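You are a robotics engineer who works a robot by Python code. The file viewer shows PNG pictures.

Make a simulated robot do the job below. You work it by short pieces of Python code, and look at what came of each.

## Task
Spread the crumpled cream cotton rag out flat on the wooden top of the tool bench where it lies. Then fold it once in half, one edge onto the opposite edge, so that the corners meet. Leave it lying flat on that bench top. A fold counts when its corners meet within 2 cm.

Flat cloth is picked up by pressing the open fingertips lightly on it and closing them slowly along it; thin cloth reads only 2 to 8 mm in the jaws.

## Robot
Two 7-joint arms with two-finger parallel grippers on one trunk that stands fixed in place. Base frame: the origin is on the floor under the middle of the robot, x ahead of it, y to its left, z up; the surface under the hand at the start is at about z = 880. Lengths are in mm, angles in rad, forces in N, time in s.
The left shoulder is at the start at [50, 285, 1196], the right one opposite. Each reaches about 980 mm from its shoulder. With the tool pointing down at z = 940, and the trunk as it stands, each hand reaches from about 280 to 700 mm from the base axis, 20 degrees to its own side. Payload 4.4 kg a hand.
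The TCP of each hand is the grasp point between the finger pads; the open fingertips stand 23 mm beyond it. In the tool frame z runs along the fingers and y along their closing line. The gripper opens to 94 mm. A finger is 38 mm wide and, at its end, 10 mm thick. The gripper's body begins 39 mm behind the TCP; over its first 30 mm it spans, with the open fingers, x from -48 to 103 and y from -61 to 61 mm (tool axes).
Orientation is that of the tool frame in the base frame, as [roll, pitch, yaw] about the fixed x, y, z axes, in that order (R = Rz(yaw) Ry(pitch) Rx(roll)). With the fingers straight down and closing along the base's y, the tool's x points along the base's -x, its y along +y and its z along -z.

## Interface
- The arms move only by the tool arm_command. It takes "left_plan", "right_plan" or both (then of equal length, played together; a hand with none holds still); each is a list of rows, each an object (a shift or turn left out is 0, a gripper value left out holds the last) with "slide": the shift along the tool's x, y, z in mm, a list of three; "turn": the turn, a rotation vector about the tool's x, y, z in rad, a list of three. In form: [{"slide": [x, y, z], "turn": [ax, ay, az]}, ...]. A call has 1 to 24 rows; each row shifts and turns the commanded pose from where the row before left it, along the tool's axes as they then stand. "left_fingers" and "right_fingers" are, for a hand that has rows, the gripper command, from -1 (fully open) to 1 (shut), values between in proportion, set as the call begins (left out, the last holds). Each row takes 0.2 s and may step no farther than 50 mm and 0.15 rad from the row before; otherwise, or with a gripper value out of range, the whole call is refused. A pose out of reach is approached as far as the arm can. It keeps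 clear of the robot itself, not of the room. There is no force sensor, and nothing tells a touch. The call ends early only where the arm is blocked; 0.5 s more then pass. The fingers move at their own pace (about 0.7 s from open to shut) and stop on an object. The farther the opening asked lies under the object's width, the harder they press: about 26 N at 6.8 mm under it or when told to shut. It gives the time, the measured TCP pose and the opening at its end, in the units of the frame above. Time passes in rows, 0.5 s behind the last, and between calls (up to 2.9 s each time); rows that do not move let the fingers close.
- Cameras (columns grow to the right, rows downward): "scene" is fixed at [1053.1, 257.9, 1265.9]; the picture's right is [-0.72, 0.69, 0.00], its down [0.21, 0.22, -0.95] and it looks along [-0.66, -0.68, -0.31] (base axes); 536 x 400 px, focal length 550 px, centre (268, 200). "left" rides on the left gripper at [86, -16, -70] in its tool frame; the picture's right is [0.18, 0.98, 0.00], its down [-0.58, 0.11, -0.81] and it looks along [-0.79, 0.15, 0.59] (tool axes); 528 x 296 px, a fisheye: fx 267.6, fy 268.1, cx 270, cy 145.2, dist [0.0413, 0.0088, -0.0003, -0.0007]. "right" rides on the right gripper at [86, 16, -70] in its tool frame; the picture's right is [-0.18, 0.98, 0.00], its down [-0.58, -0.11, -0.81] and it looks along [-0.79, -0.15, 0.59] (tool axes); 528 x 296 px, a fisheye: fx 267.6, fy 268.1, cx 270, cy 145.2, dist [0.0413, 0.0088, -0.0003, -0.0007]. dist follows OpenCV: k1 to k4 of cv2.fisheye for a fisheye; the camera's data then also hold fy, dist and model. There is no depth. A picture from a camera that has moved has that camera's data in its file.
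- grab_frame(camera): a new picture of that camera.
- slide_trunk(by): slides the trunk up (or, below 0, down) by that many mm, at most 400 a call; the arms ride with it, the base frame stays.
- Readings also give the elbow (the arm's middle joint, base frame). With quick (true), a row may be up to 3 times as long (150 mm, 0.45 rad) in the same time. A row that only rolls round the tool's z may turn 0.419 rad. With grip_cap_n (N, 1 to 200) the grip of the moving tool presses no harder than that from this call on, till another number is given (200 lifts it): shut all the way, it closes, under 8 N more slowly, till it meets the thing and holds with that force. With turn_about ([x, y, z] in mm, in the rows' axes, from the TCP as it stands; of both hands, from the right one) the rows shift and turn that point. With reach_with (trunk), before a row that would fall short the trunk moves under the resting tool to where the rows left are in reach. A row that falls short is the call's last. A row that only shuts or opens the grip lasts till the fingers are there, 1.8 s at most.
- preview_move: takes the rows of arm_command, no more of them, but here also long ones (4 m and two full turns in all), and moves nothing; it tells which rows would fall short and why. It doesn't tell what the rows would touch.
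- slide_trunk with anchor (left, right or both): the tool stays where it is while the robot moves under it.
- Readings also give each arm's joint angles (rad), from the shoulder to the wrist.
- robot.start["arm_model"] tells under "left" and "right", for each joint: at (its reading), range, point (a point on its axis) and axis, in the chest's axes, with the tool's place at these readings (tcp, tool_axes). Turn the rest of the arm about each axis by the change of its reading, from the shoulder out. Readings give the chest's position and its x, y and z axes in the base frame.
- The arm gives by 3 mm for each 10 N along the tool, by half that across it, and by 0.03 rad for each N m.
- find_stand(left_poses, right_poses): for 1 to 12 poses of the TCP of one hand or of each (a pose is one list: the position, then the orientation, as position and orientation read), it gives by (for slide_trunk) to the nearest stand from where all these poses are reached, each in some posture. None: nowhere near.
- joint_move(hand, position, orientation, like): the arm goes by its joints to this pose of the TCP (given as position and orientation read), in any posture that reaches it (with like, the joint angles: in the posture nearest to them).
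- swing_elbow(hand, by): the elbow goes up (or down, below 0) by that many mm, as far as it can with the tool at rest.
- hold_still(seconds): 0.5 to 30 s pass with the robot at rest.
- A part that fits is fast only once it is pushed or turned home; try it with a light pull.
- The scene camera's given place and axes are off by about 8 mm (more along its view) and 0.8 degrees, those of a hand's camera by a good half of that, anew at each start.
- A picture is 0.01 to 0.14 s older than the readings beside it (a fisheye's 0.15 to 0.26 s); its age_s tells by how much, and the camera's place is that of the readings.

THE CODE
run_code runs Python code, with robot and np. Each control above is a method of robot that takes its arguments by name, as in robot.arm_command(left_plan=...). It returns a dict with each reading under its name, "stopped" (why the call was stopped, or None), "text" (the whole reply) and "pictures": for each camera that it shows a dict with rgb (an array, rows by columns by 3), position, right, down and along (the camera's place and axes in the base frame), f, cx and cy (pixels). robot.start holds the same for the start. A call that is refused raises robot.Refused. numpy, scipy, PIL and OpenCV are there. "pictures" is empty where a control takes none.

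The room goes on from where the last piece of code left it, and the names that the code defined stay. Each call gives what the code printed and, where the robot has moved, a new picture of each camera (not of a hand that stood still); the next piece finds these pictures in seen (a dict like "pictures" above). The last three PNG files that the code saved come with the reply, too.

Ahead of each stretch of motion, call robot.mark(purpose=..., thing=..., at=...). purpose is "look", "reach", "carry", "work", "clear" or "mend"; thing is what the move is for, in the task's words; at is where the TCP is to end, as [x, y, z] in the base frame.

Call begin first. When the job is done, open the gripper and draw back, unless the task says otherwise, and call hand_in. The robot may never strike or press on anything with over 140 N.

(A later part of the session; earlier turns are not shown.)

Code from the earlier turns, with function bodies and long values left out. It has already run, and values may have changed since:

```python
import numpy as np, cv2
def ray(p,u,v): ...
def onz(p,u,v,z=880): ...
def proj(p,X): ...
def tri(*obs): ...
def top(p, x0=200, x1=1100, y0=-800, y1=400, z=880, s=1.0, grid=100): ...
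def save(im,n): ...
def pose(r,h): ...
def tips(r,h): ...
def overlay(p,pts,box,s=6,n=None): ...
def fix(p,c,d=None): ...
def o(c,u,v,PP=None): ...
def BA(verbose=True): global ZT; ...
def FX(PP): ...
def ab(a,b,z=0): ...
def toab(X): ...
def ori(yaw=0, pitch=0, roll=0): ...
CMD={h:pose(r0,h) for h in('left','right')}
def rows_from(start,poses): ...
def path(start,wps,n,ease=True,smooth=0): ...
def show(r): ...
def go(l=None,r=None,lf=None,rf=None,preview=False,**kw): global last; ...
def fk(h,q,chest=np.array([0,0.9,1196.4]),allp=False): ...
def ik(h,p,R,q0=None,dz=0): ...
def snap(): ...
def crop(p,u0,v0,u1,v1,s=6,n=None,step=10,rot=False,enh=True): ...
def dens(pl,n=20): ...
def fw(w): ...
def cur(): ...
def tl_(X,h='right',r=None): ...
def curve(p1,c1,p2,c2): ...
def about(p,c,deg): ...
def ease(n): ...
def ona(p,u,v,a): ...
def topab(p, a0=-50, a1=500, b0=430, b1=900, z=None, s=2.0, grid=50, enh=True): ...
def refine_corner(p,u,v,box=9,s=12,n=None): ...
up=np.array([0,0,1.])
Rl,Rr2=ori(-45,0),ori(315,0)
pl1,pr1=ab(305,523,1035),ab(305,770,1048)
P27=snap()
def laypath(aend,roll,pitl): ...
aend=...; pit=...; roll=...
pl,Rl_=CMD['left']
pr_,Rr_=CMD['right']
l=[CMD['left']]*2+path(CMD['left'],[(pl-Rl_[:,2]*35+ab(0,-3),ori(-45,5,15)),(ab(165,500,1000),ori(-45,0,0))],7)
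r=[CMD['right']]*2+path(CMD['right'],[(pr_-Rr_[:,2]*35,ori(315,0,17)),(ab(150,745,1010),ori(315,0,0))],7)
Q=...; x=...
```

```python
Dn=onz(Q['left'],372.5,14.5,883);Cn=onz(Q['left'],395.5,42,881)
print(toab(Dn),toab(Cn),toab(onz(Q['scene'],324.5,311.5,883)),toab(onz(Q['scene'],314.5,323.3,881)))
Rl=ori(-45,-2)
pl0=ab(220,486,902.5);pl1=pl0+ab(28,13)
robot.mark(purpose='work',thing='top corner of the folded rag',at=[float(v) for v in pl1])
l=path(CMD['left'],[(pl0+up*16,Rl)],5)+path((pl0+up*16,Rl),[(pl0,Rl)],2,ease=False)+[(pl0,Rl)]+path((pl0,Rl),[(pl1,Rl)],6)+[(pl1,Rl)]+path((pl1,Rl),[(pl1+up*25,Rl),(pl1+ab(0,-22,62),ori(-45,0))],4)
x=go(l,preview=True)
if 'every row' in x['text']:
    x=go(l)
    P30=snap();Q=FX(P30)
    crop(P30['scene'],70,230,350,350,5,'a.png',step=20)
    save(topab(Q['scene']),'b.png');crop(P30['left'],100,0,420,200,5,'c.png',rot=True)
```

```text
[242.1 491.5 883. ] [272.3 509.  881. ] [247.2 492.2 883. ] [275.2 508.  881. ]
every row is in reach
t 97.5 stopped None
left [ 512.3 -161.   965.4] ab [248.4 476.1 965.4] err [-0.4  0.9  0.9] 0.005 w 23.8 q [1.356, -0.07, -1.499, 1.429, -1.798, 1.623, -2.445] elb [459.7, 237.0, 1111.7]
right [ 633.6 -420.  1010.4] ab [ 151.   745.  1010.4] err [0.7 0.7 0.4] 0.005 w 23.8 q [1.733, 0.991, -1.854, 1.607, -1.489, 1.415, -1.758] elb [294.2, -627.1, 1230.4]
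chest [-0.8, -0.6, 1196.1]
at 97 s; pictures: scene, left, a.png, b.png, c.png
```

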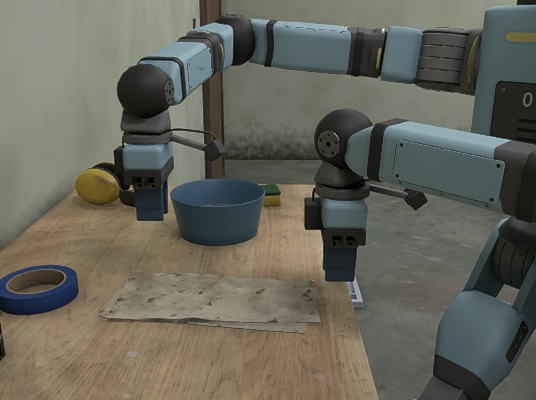

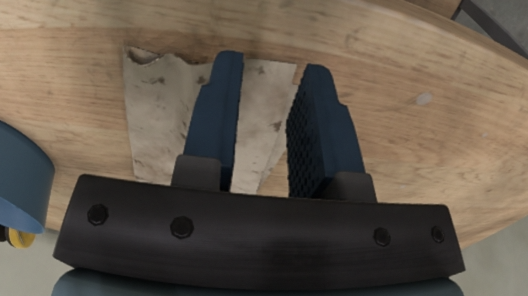

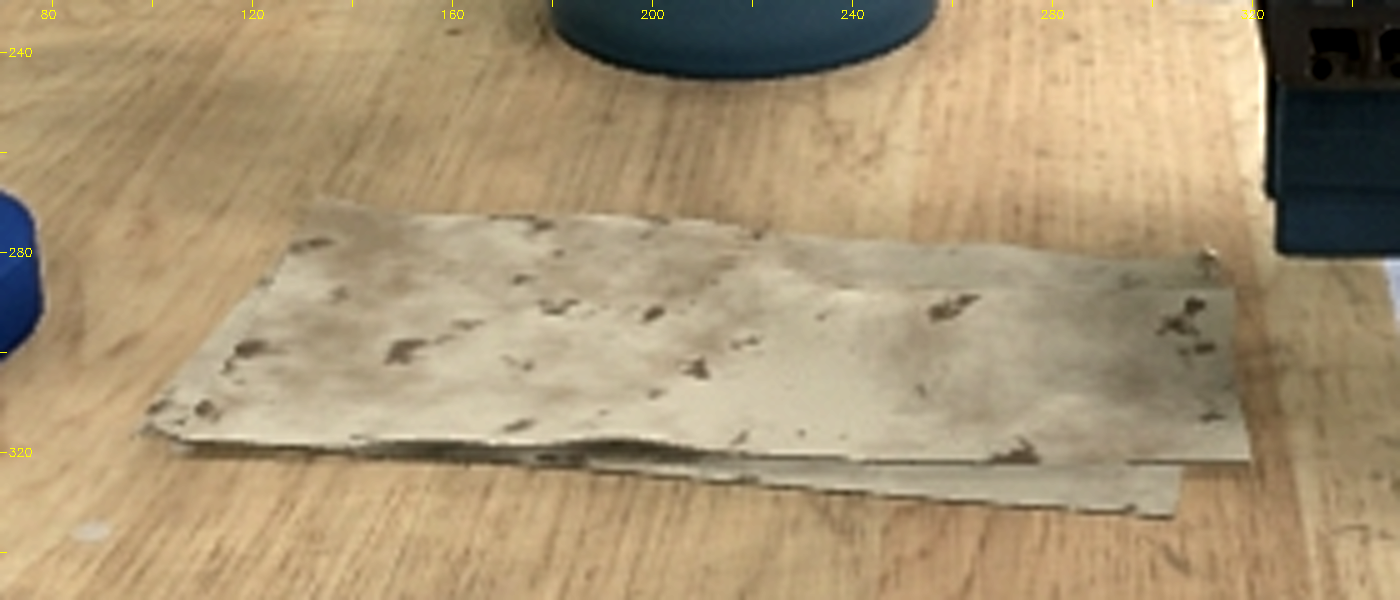

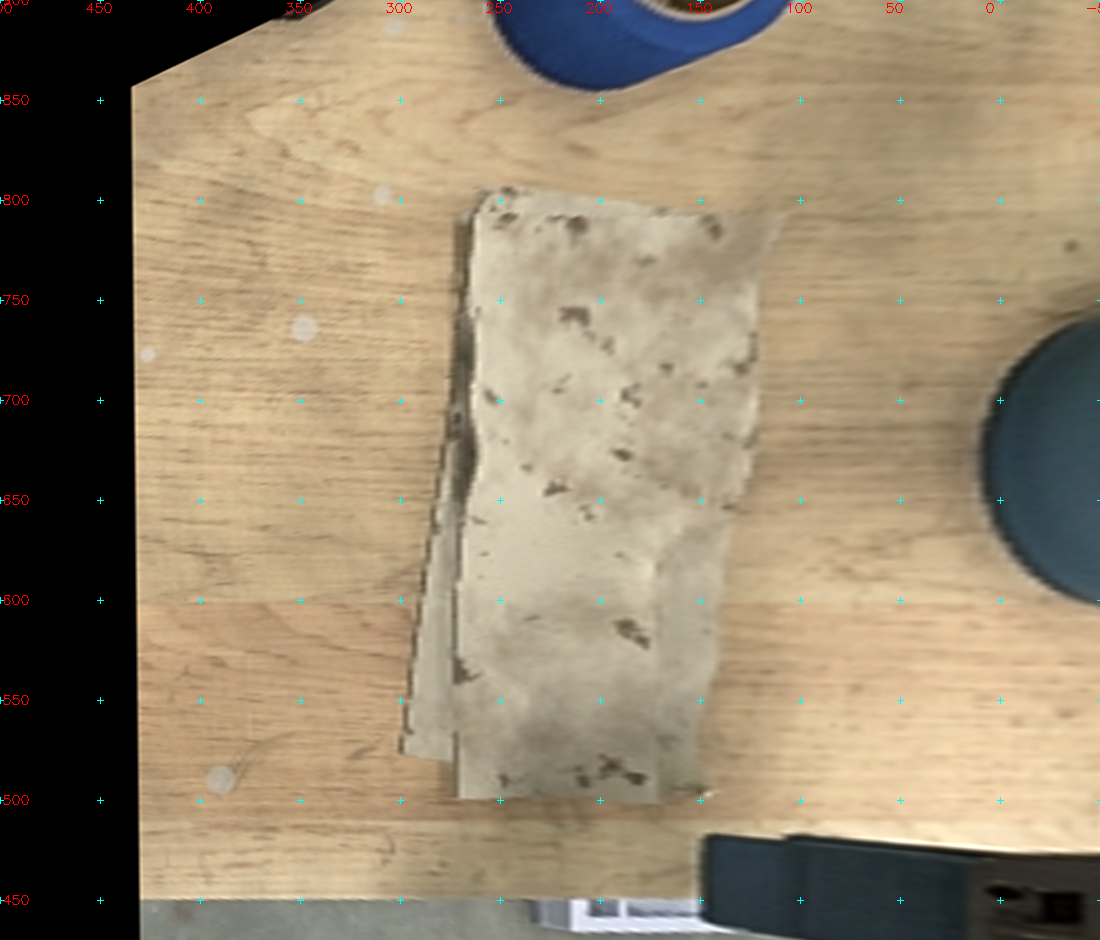

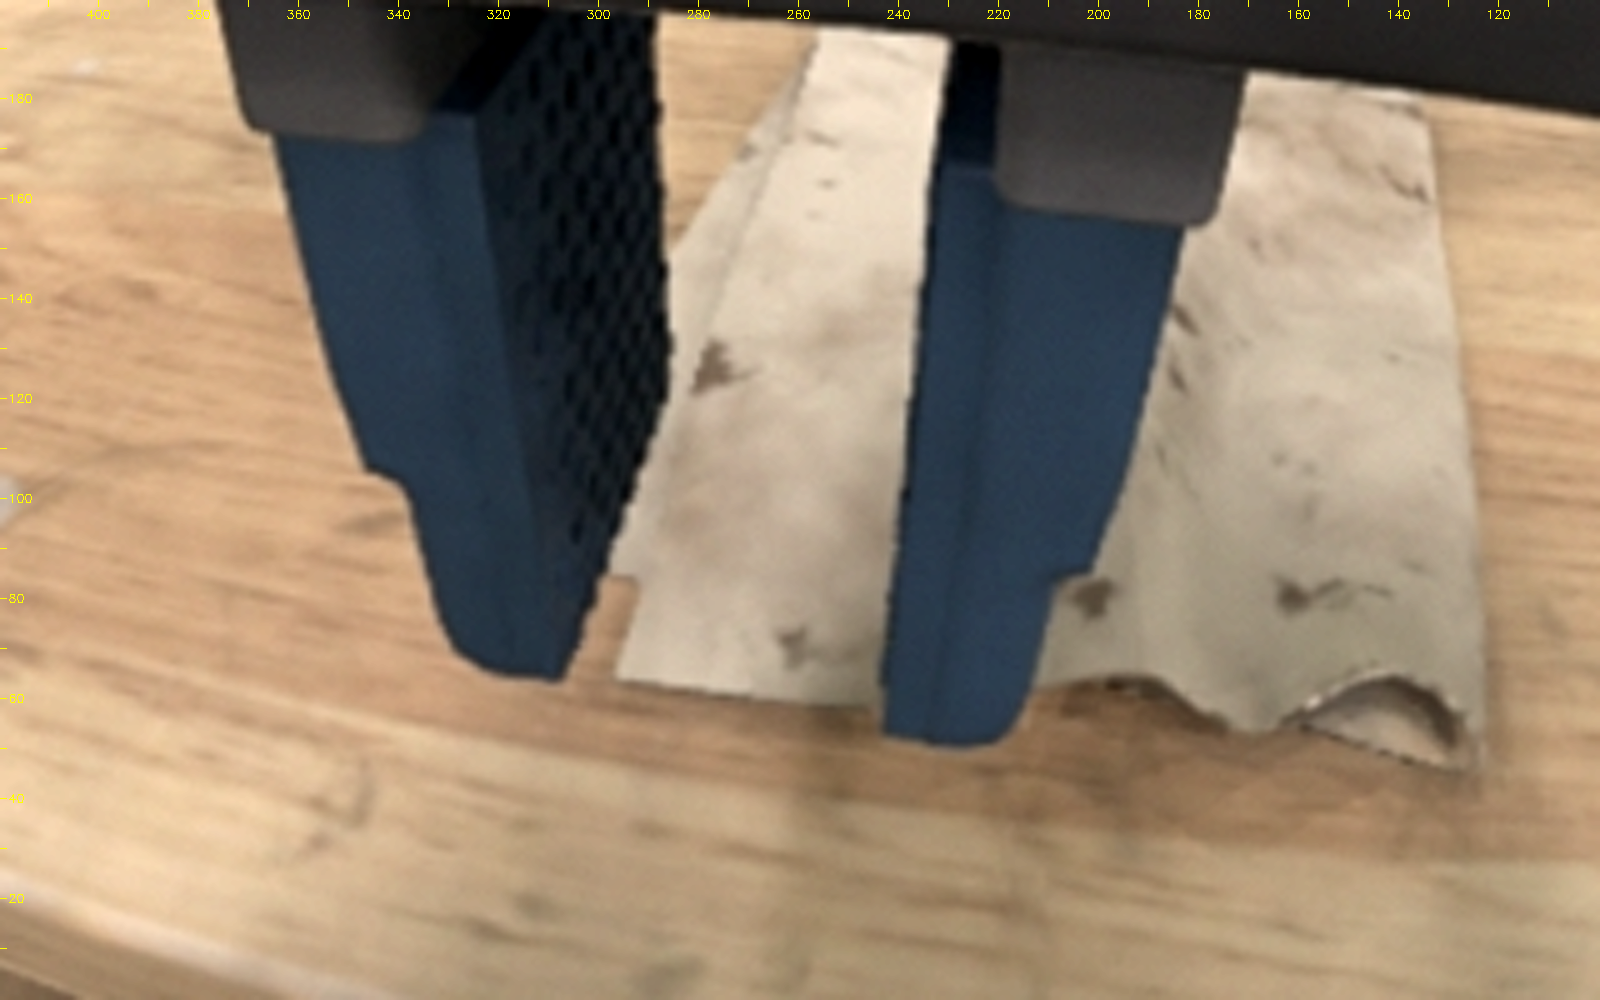

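```python
for nm,s_,l_ in[('hump2',(316.5,287.5),(192,64)),('hump1',(312,280),(142,64)),('D',(319.7,321.5),(296.5,64))]:
    X,e=tri((Q['scene'],*s_),(Q['left'],*l_));print(nm,toab(X),e)
print('D',toab(onz(Q['scene'],319.7,321.5,882)),toab(onz(Q['left'],296.5,64,882)),'C',toab(onz(Q['scene'],304,332.7,881)))
print('fold',[toab(onz(Q['left'],*uv,884)) for uv in[(123,46),(122.5,70),(124.5,100),(128,130),(133,178)]])
print('bottom edge',[toab(onz(Q['left'],*uv,881)) for uv in[(126,46),(160,55),(292.5,84.5)]])
print('top edge',[toab(onz(Q['left'],*uv,882)) for uv in[(168,53),(212,62),(245,58.5),(270,61)]])
save(np.hstack([topab(Q['left'],120,330,470,640,s=4,grid=25),topab(Q['scene'],120,330,470,640,s=4,grid=25)]),'a.png')
crop(P30['right'],200,0,450,90,6,'b.png',rot=True)
```

```text
hump2 [208.7 500.2 899.3] [1.1, 1.1]
hump1 [176.  505.1 895.7] [0.2, 0.2]
D [273.6 500.8 882.8] [0.1, 0.1]
D [272.2 500.8 882. ] [273.9 501.2 882. ] C [298.7 523.3 881. ]
fold [array([159.2, 500.4, 884. ]), array([154.7, 520.9, 884. ]), array([149.5, 551.5, 884. ]), array([143.5, 590.1, 884. ]), array([125.5, 683.3, 884. ])]
bottom edge [array([159.8, 502.4, 881. ]), array([183.4, 507.9, 881. ]), array([275.9, 519.9, 881. ])]
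top edge [array([189.5, 505.1, 882. ]), array([219., 509., 882.]), array([240.2, 503. , 882. ]), array([256.4, 502.2, 882. ])]
at 97 s; pictures: a.png, b.png
```

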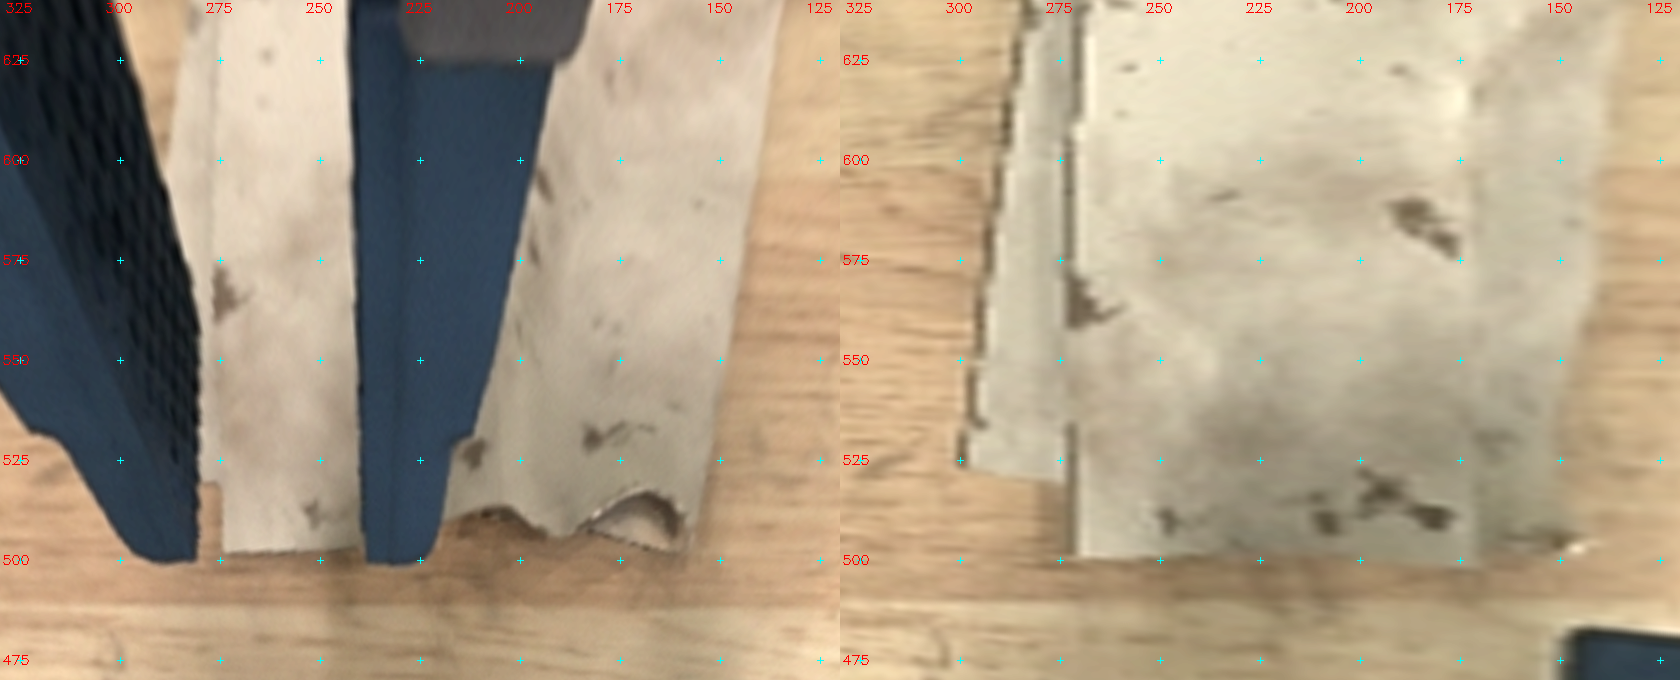

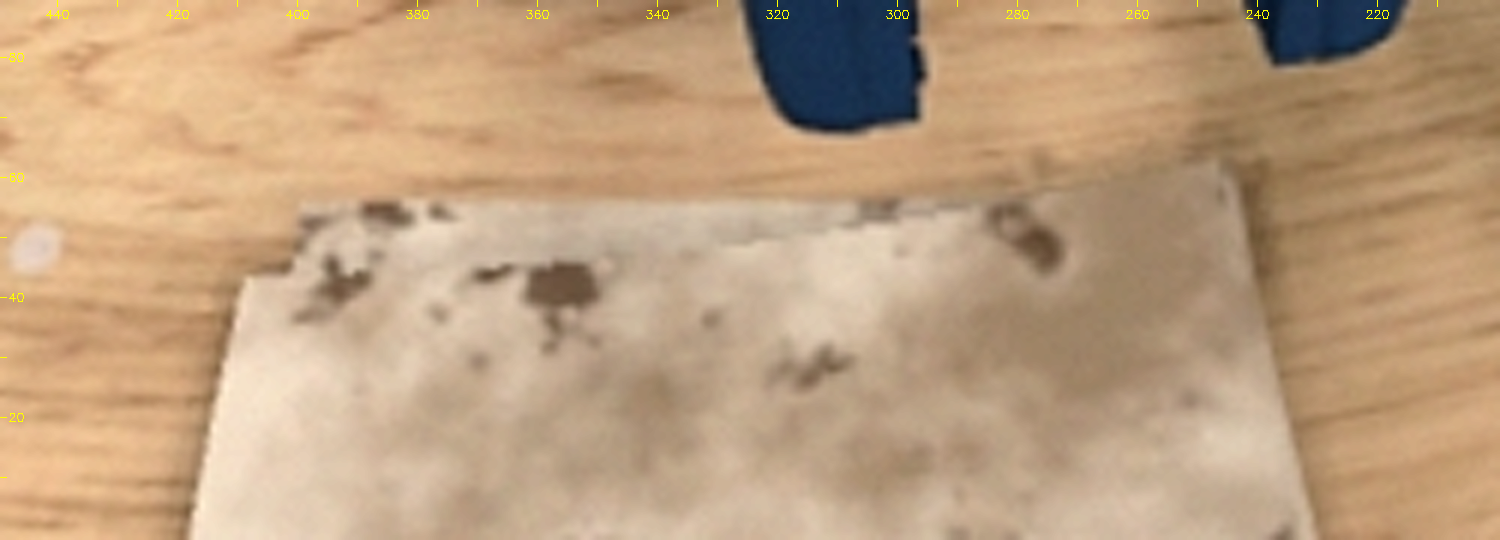

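```python
Rp=ori(307,0,30);pp=ab(157,525,904.5)
Rl=ori(-45,0,-8);pl0=ab(263,492,903.3);pl1=pl0+ab(27,19)
robot.mark(purpose='mend',thing='top corner of the folded rag',at=[float(v) for v in pl1])
r=path(CMD['right'],[(ab(145,620,985),ori(311,0,18)),(pp+ab(-3,4,26),Rp)],8)+path((pp+ab(-3,4,26),Rp),[(pp,Rp)],3,ease=False)
l=path(CMD['left'],[(pl0+ab(8,-3,45),Rl)],5)+[(pl0+ab(8,-3,45),Rl)]*2+path((pl0+ab(8,-3,45),Rl),[(pl0+up*12,Rl),(pl0,Rl)],4)
x=go(l,r,preview=True)
if 'every row' in x['text']:
    x=go(l,r,lf=1,rf=1)
    P31=snap();Q=FX(P31)
    crop(P31['scene'],180,200,400,360,6,'a.png',step=20)
    crop(P31['left'],60,0,420,200,4,'b.png',rot=True);crop(P31['right'],160,0,528,200,4,'c.png',rot=True)
```

```text
every row is in reach
t 100.1 stopped None
left [ 534.6 -162.2  906. ] ab [263.3 492.7 906. ] err [ 0.7 -0.3  2.7] 0.007 w 0.1 q [1.265, -0.056, -1.491, 1.321, -1.773, 1.508, -2.569] elb [448.8, 239.9, 1067.8]
right [ 480.9 -258.5  906.6] ab [157.3 522.8 906.6] err [-1.3  1.7  2.1] 0.006 w 0.2 q [1.503, 1.108, -1.916, 2.236, -2.204, 0.841, -0.864] elb [253.9, -652.6, 1166.4]
chest [-0.6, 1.7, 1189.3]
at 100 s; pictures: scene, right, left, a.png, b.png, c.png
```

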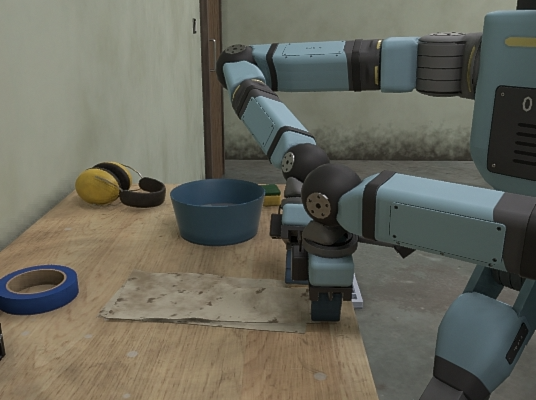

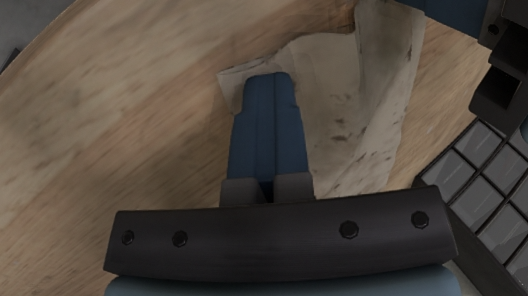

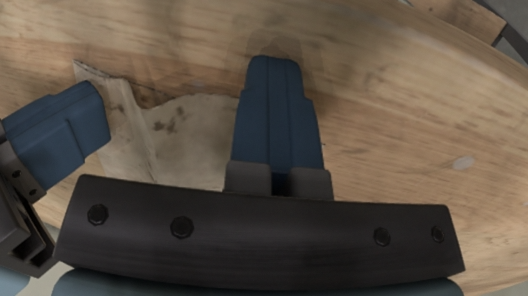

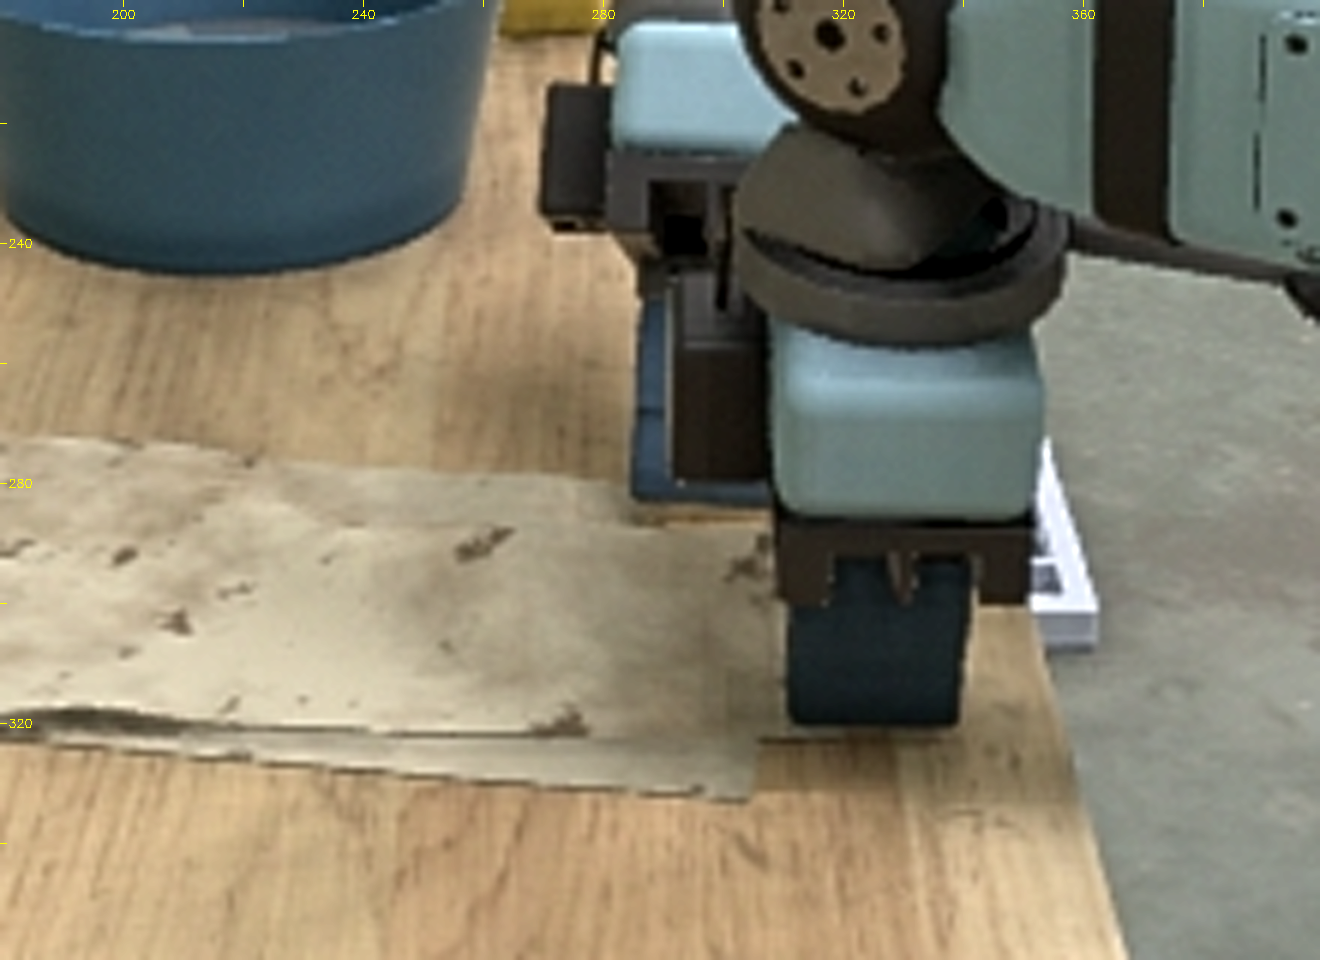

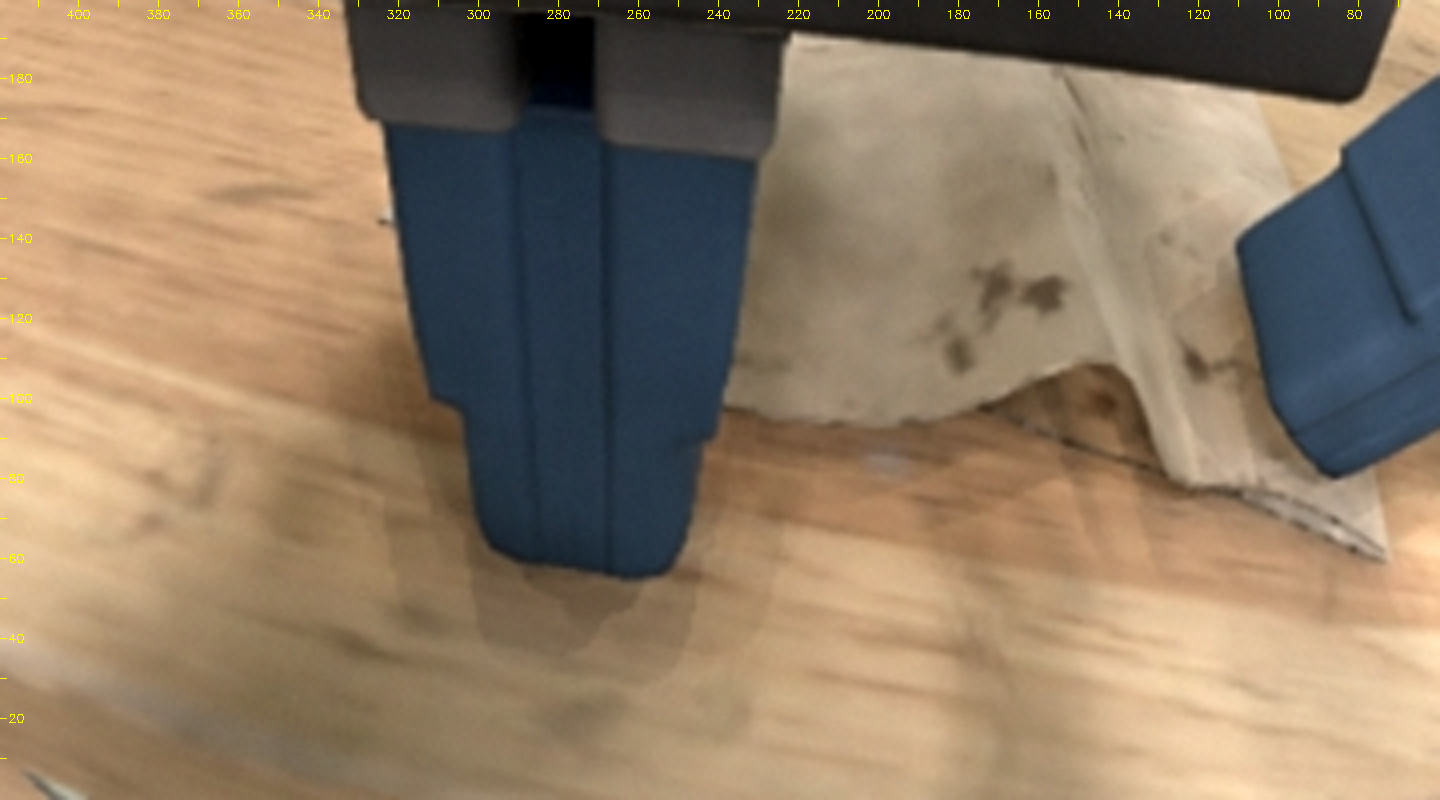

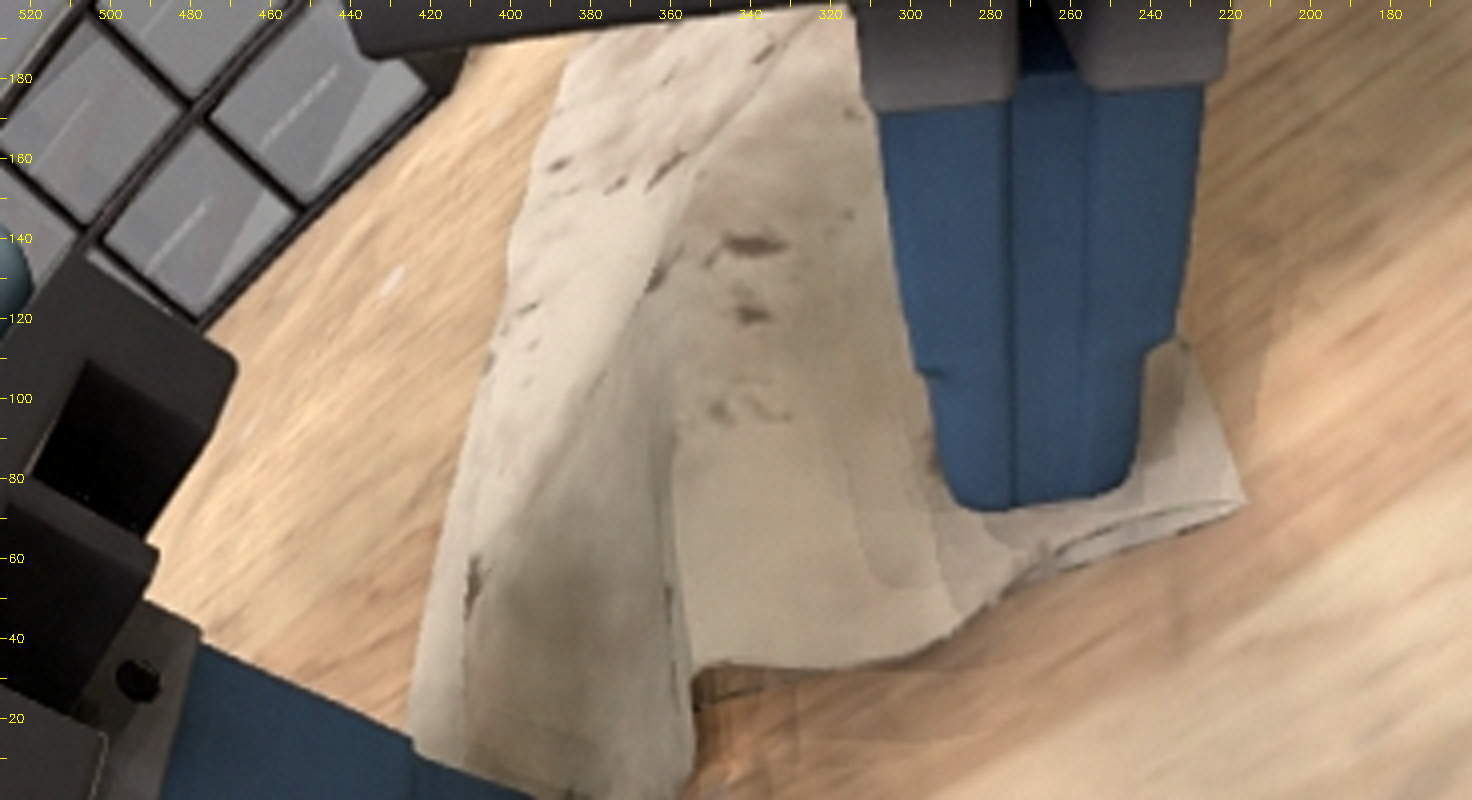

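```python
print('fold corner',toab(onz(Q['left'],73,60,882)),toab(onz(Q['right'],216,74,882)))
robot.mark(purpose='mend',thing='top corner of the folded rag',at=[float(v) for v in pl1])
l=path(CMD['left'],[(pl1+up*.5,Rl)],7)+[(pl1+up*.5,Rl)]+path((pl1+up*.5,Rl),[(pl1+up*22,Rl),(pl1+ab(30,-35,55),ori(-45,0,0))],5)
x=go(l,preview=True)
if 'every row' in x['text']:
    x=go(l)
    P32=snap();Q=FX(P32)
    crop(P32['scene'],80,240,380,360,5,'a.png',step=20)
    crop(P32['left'],40,0,400,200,4,'b.png',rot=True);crop(P32['right'],160,0,528,200,4,'c.png',rot=True)
```

```text
fold corner [161.9 495.4 882. ] [152.3 495.5 882. ]
every row is in reach
t 103.2 stopped None
left [ 562.  -111.1  957.3] ab [318.8 476.  957.3] err [-0.9 -0.8 -1. ] 0.004 w 0.1 q [1.377, 0.03, -1.497, 1.408, -1.77, 1.602, -2.564] elb [464.2, 276.5, 1109.9]
right [ 481.1 -258.2  906.5] ab [157.6 522.8 906.5] err [-1.1  2.   2. ] 0.005 w 0.2 q [1.503, 1.108, -1.915, 2.236, -2.204, 0.841, -0.862] elb [253.0, -652.5, 1168.6]
chest [-0.1, 1.5, 1189.1]
at 103 s; pictures: scene, left, a.png, b.png, c.png
```

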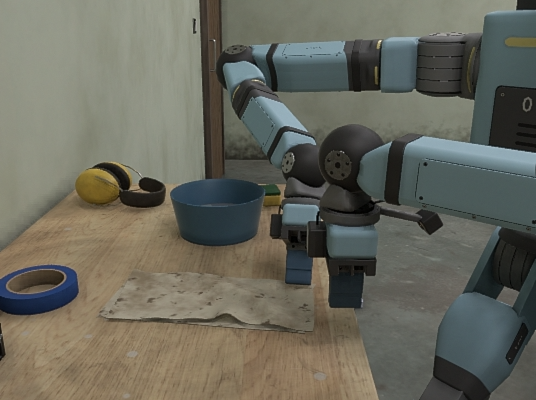

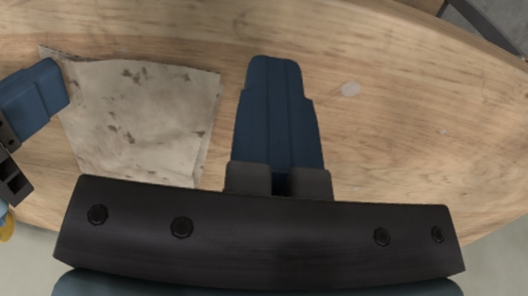

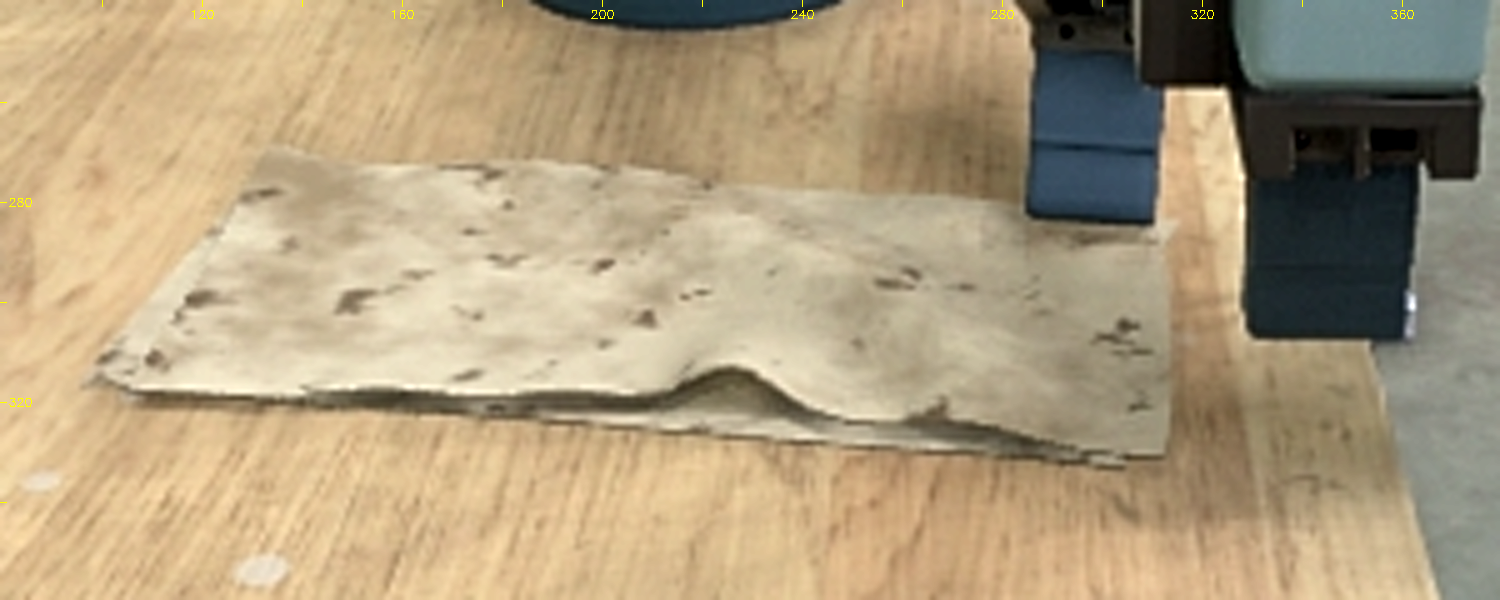

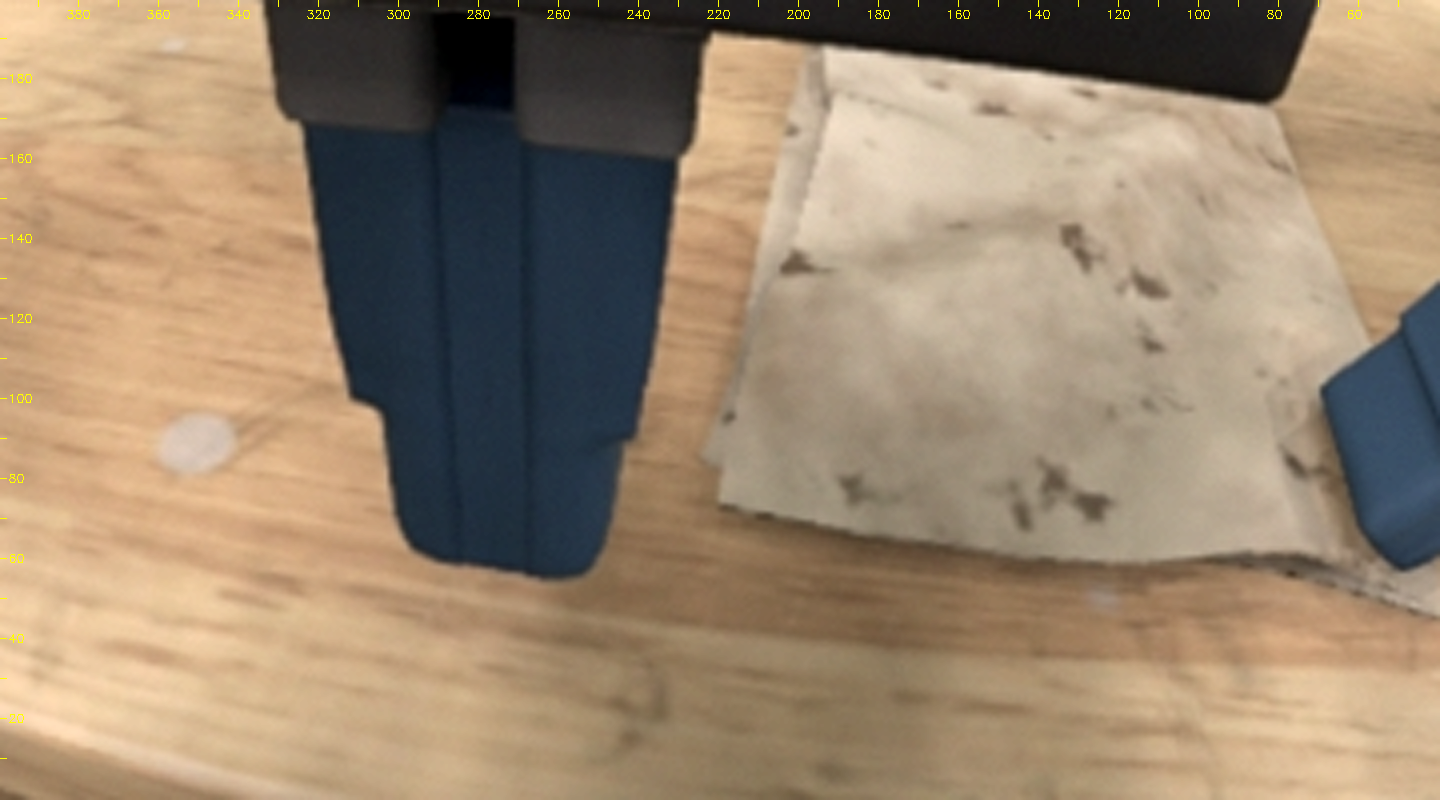

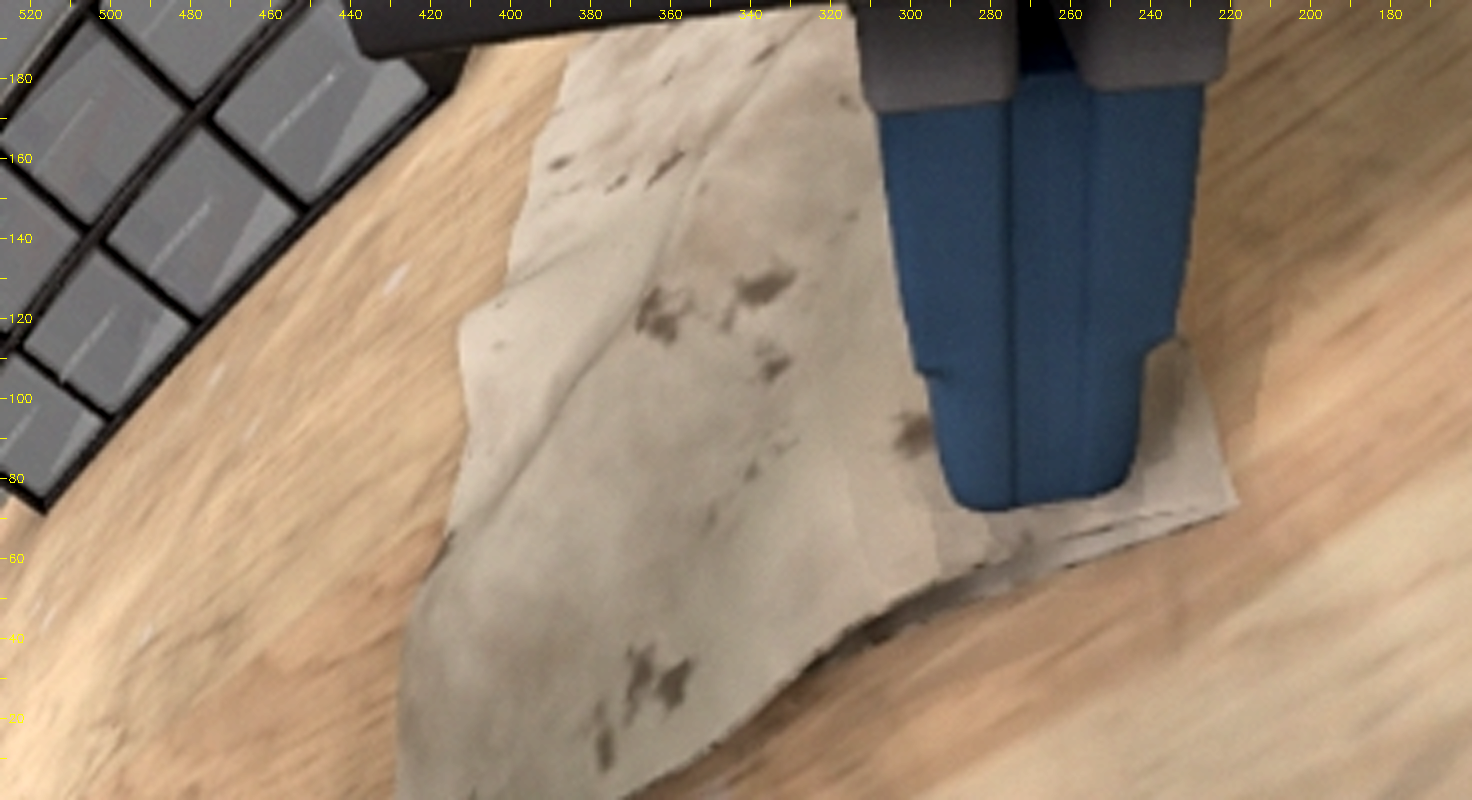

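```python
tg=ab(305,745,965)
robot.mark(purpose='reach',thing='far corner of the folded rag',at=[float(v) for v in tg])
p0,R0=CMD['right']
r=path(CMD['right'],[(p0+ab(-6,0,30),R0),(ab(175,650,975),ori(311,0,14)),(ab(260,735,980),ori(315,0,3)),(tg,ori(315,0,0))],11)
x=go(r=r,preview=True)
if 'every row' in x['text']:
    x=go(r=r)
    P33=snap();Q=FX(P33)
    crop(P33['scene'],80,240,380,360,5,'a.png',step=20)
    crop(P33['left'],20,20,260,200,6,'b.png',rot=True);crop(P33['right'],40,0,300,140,6,'c.png',rot=True)
```

```text
every row is in reach
t 106.4 stopped None
left [ 562.3 -111.5  957.2] ab [318.8 476.4 957.2] err [-0.6 -1.2 -1.1] 0.004 w 0.1 q [1.37, 0.03, -1.489, 1.407, -1.778, 1.609, -2.566] elb [461.4, 278.3, 1109.8]
right [ 742.2 -312.1  965.4] ab [304.1 745.5 965.4] err [-0.3 -1.   0.4] 0.002 w 0.2 q [1.635, 0.613, -1.854, 1.216, -1.431, 1.36, -1.775] elb [404.8, -510.0, 1206.0]
chest [0.3, -1.0, 1190.3]
at 106 s; pictures: scene, right, a.png, b.png, c.png
```

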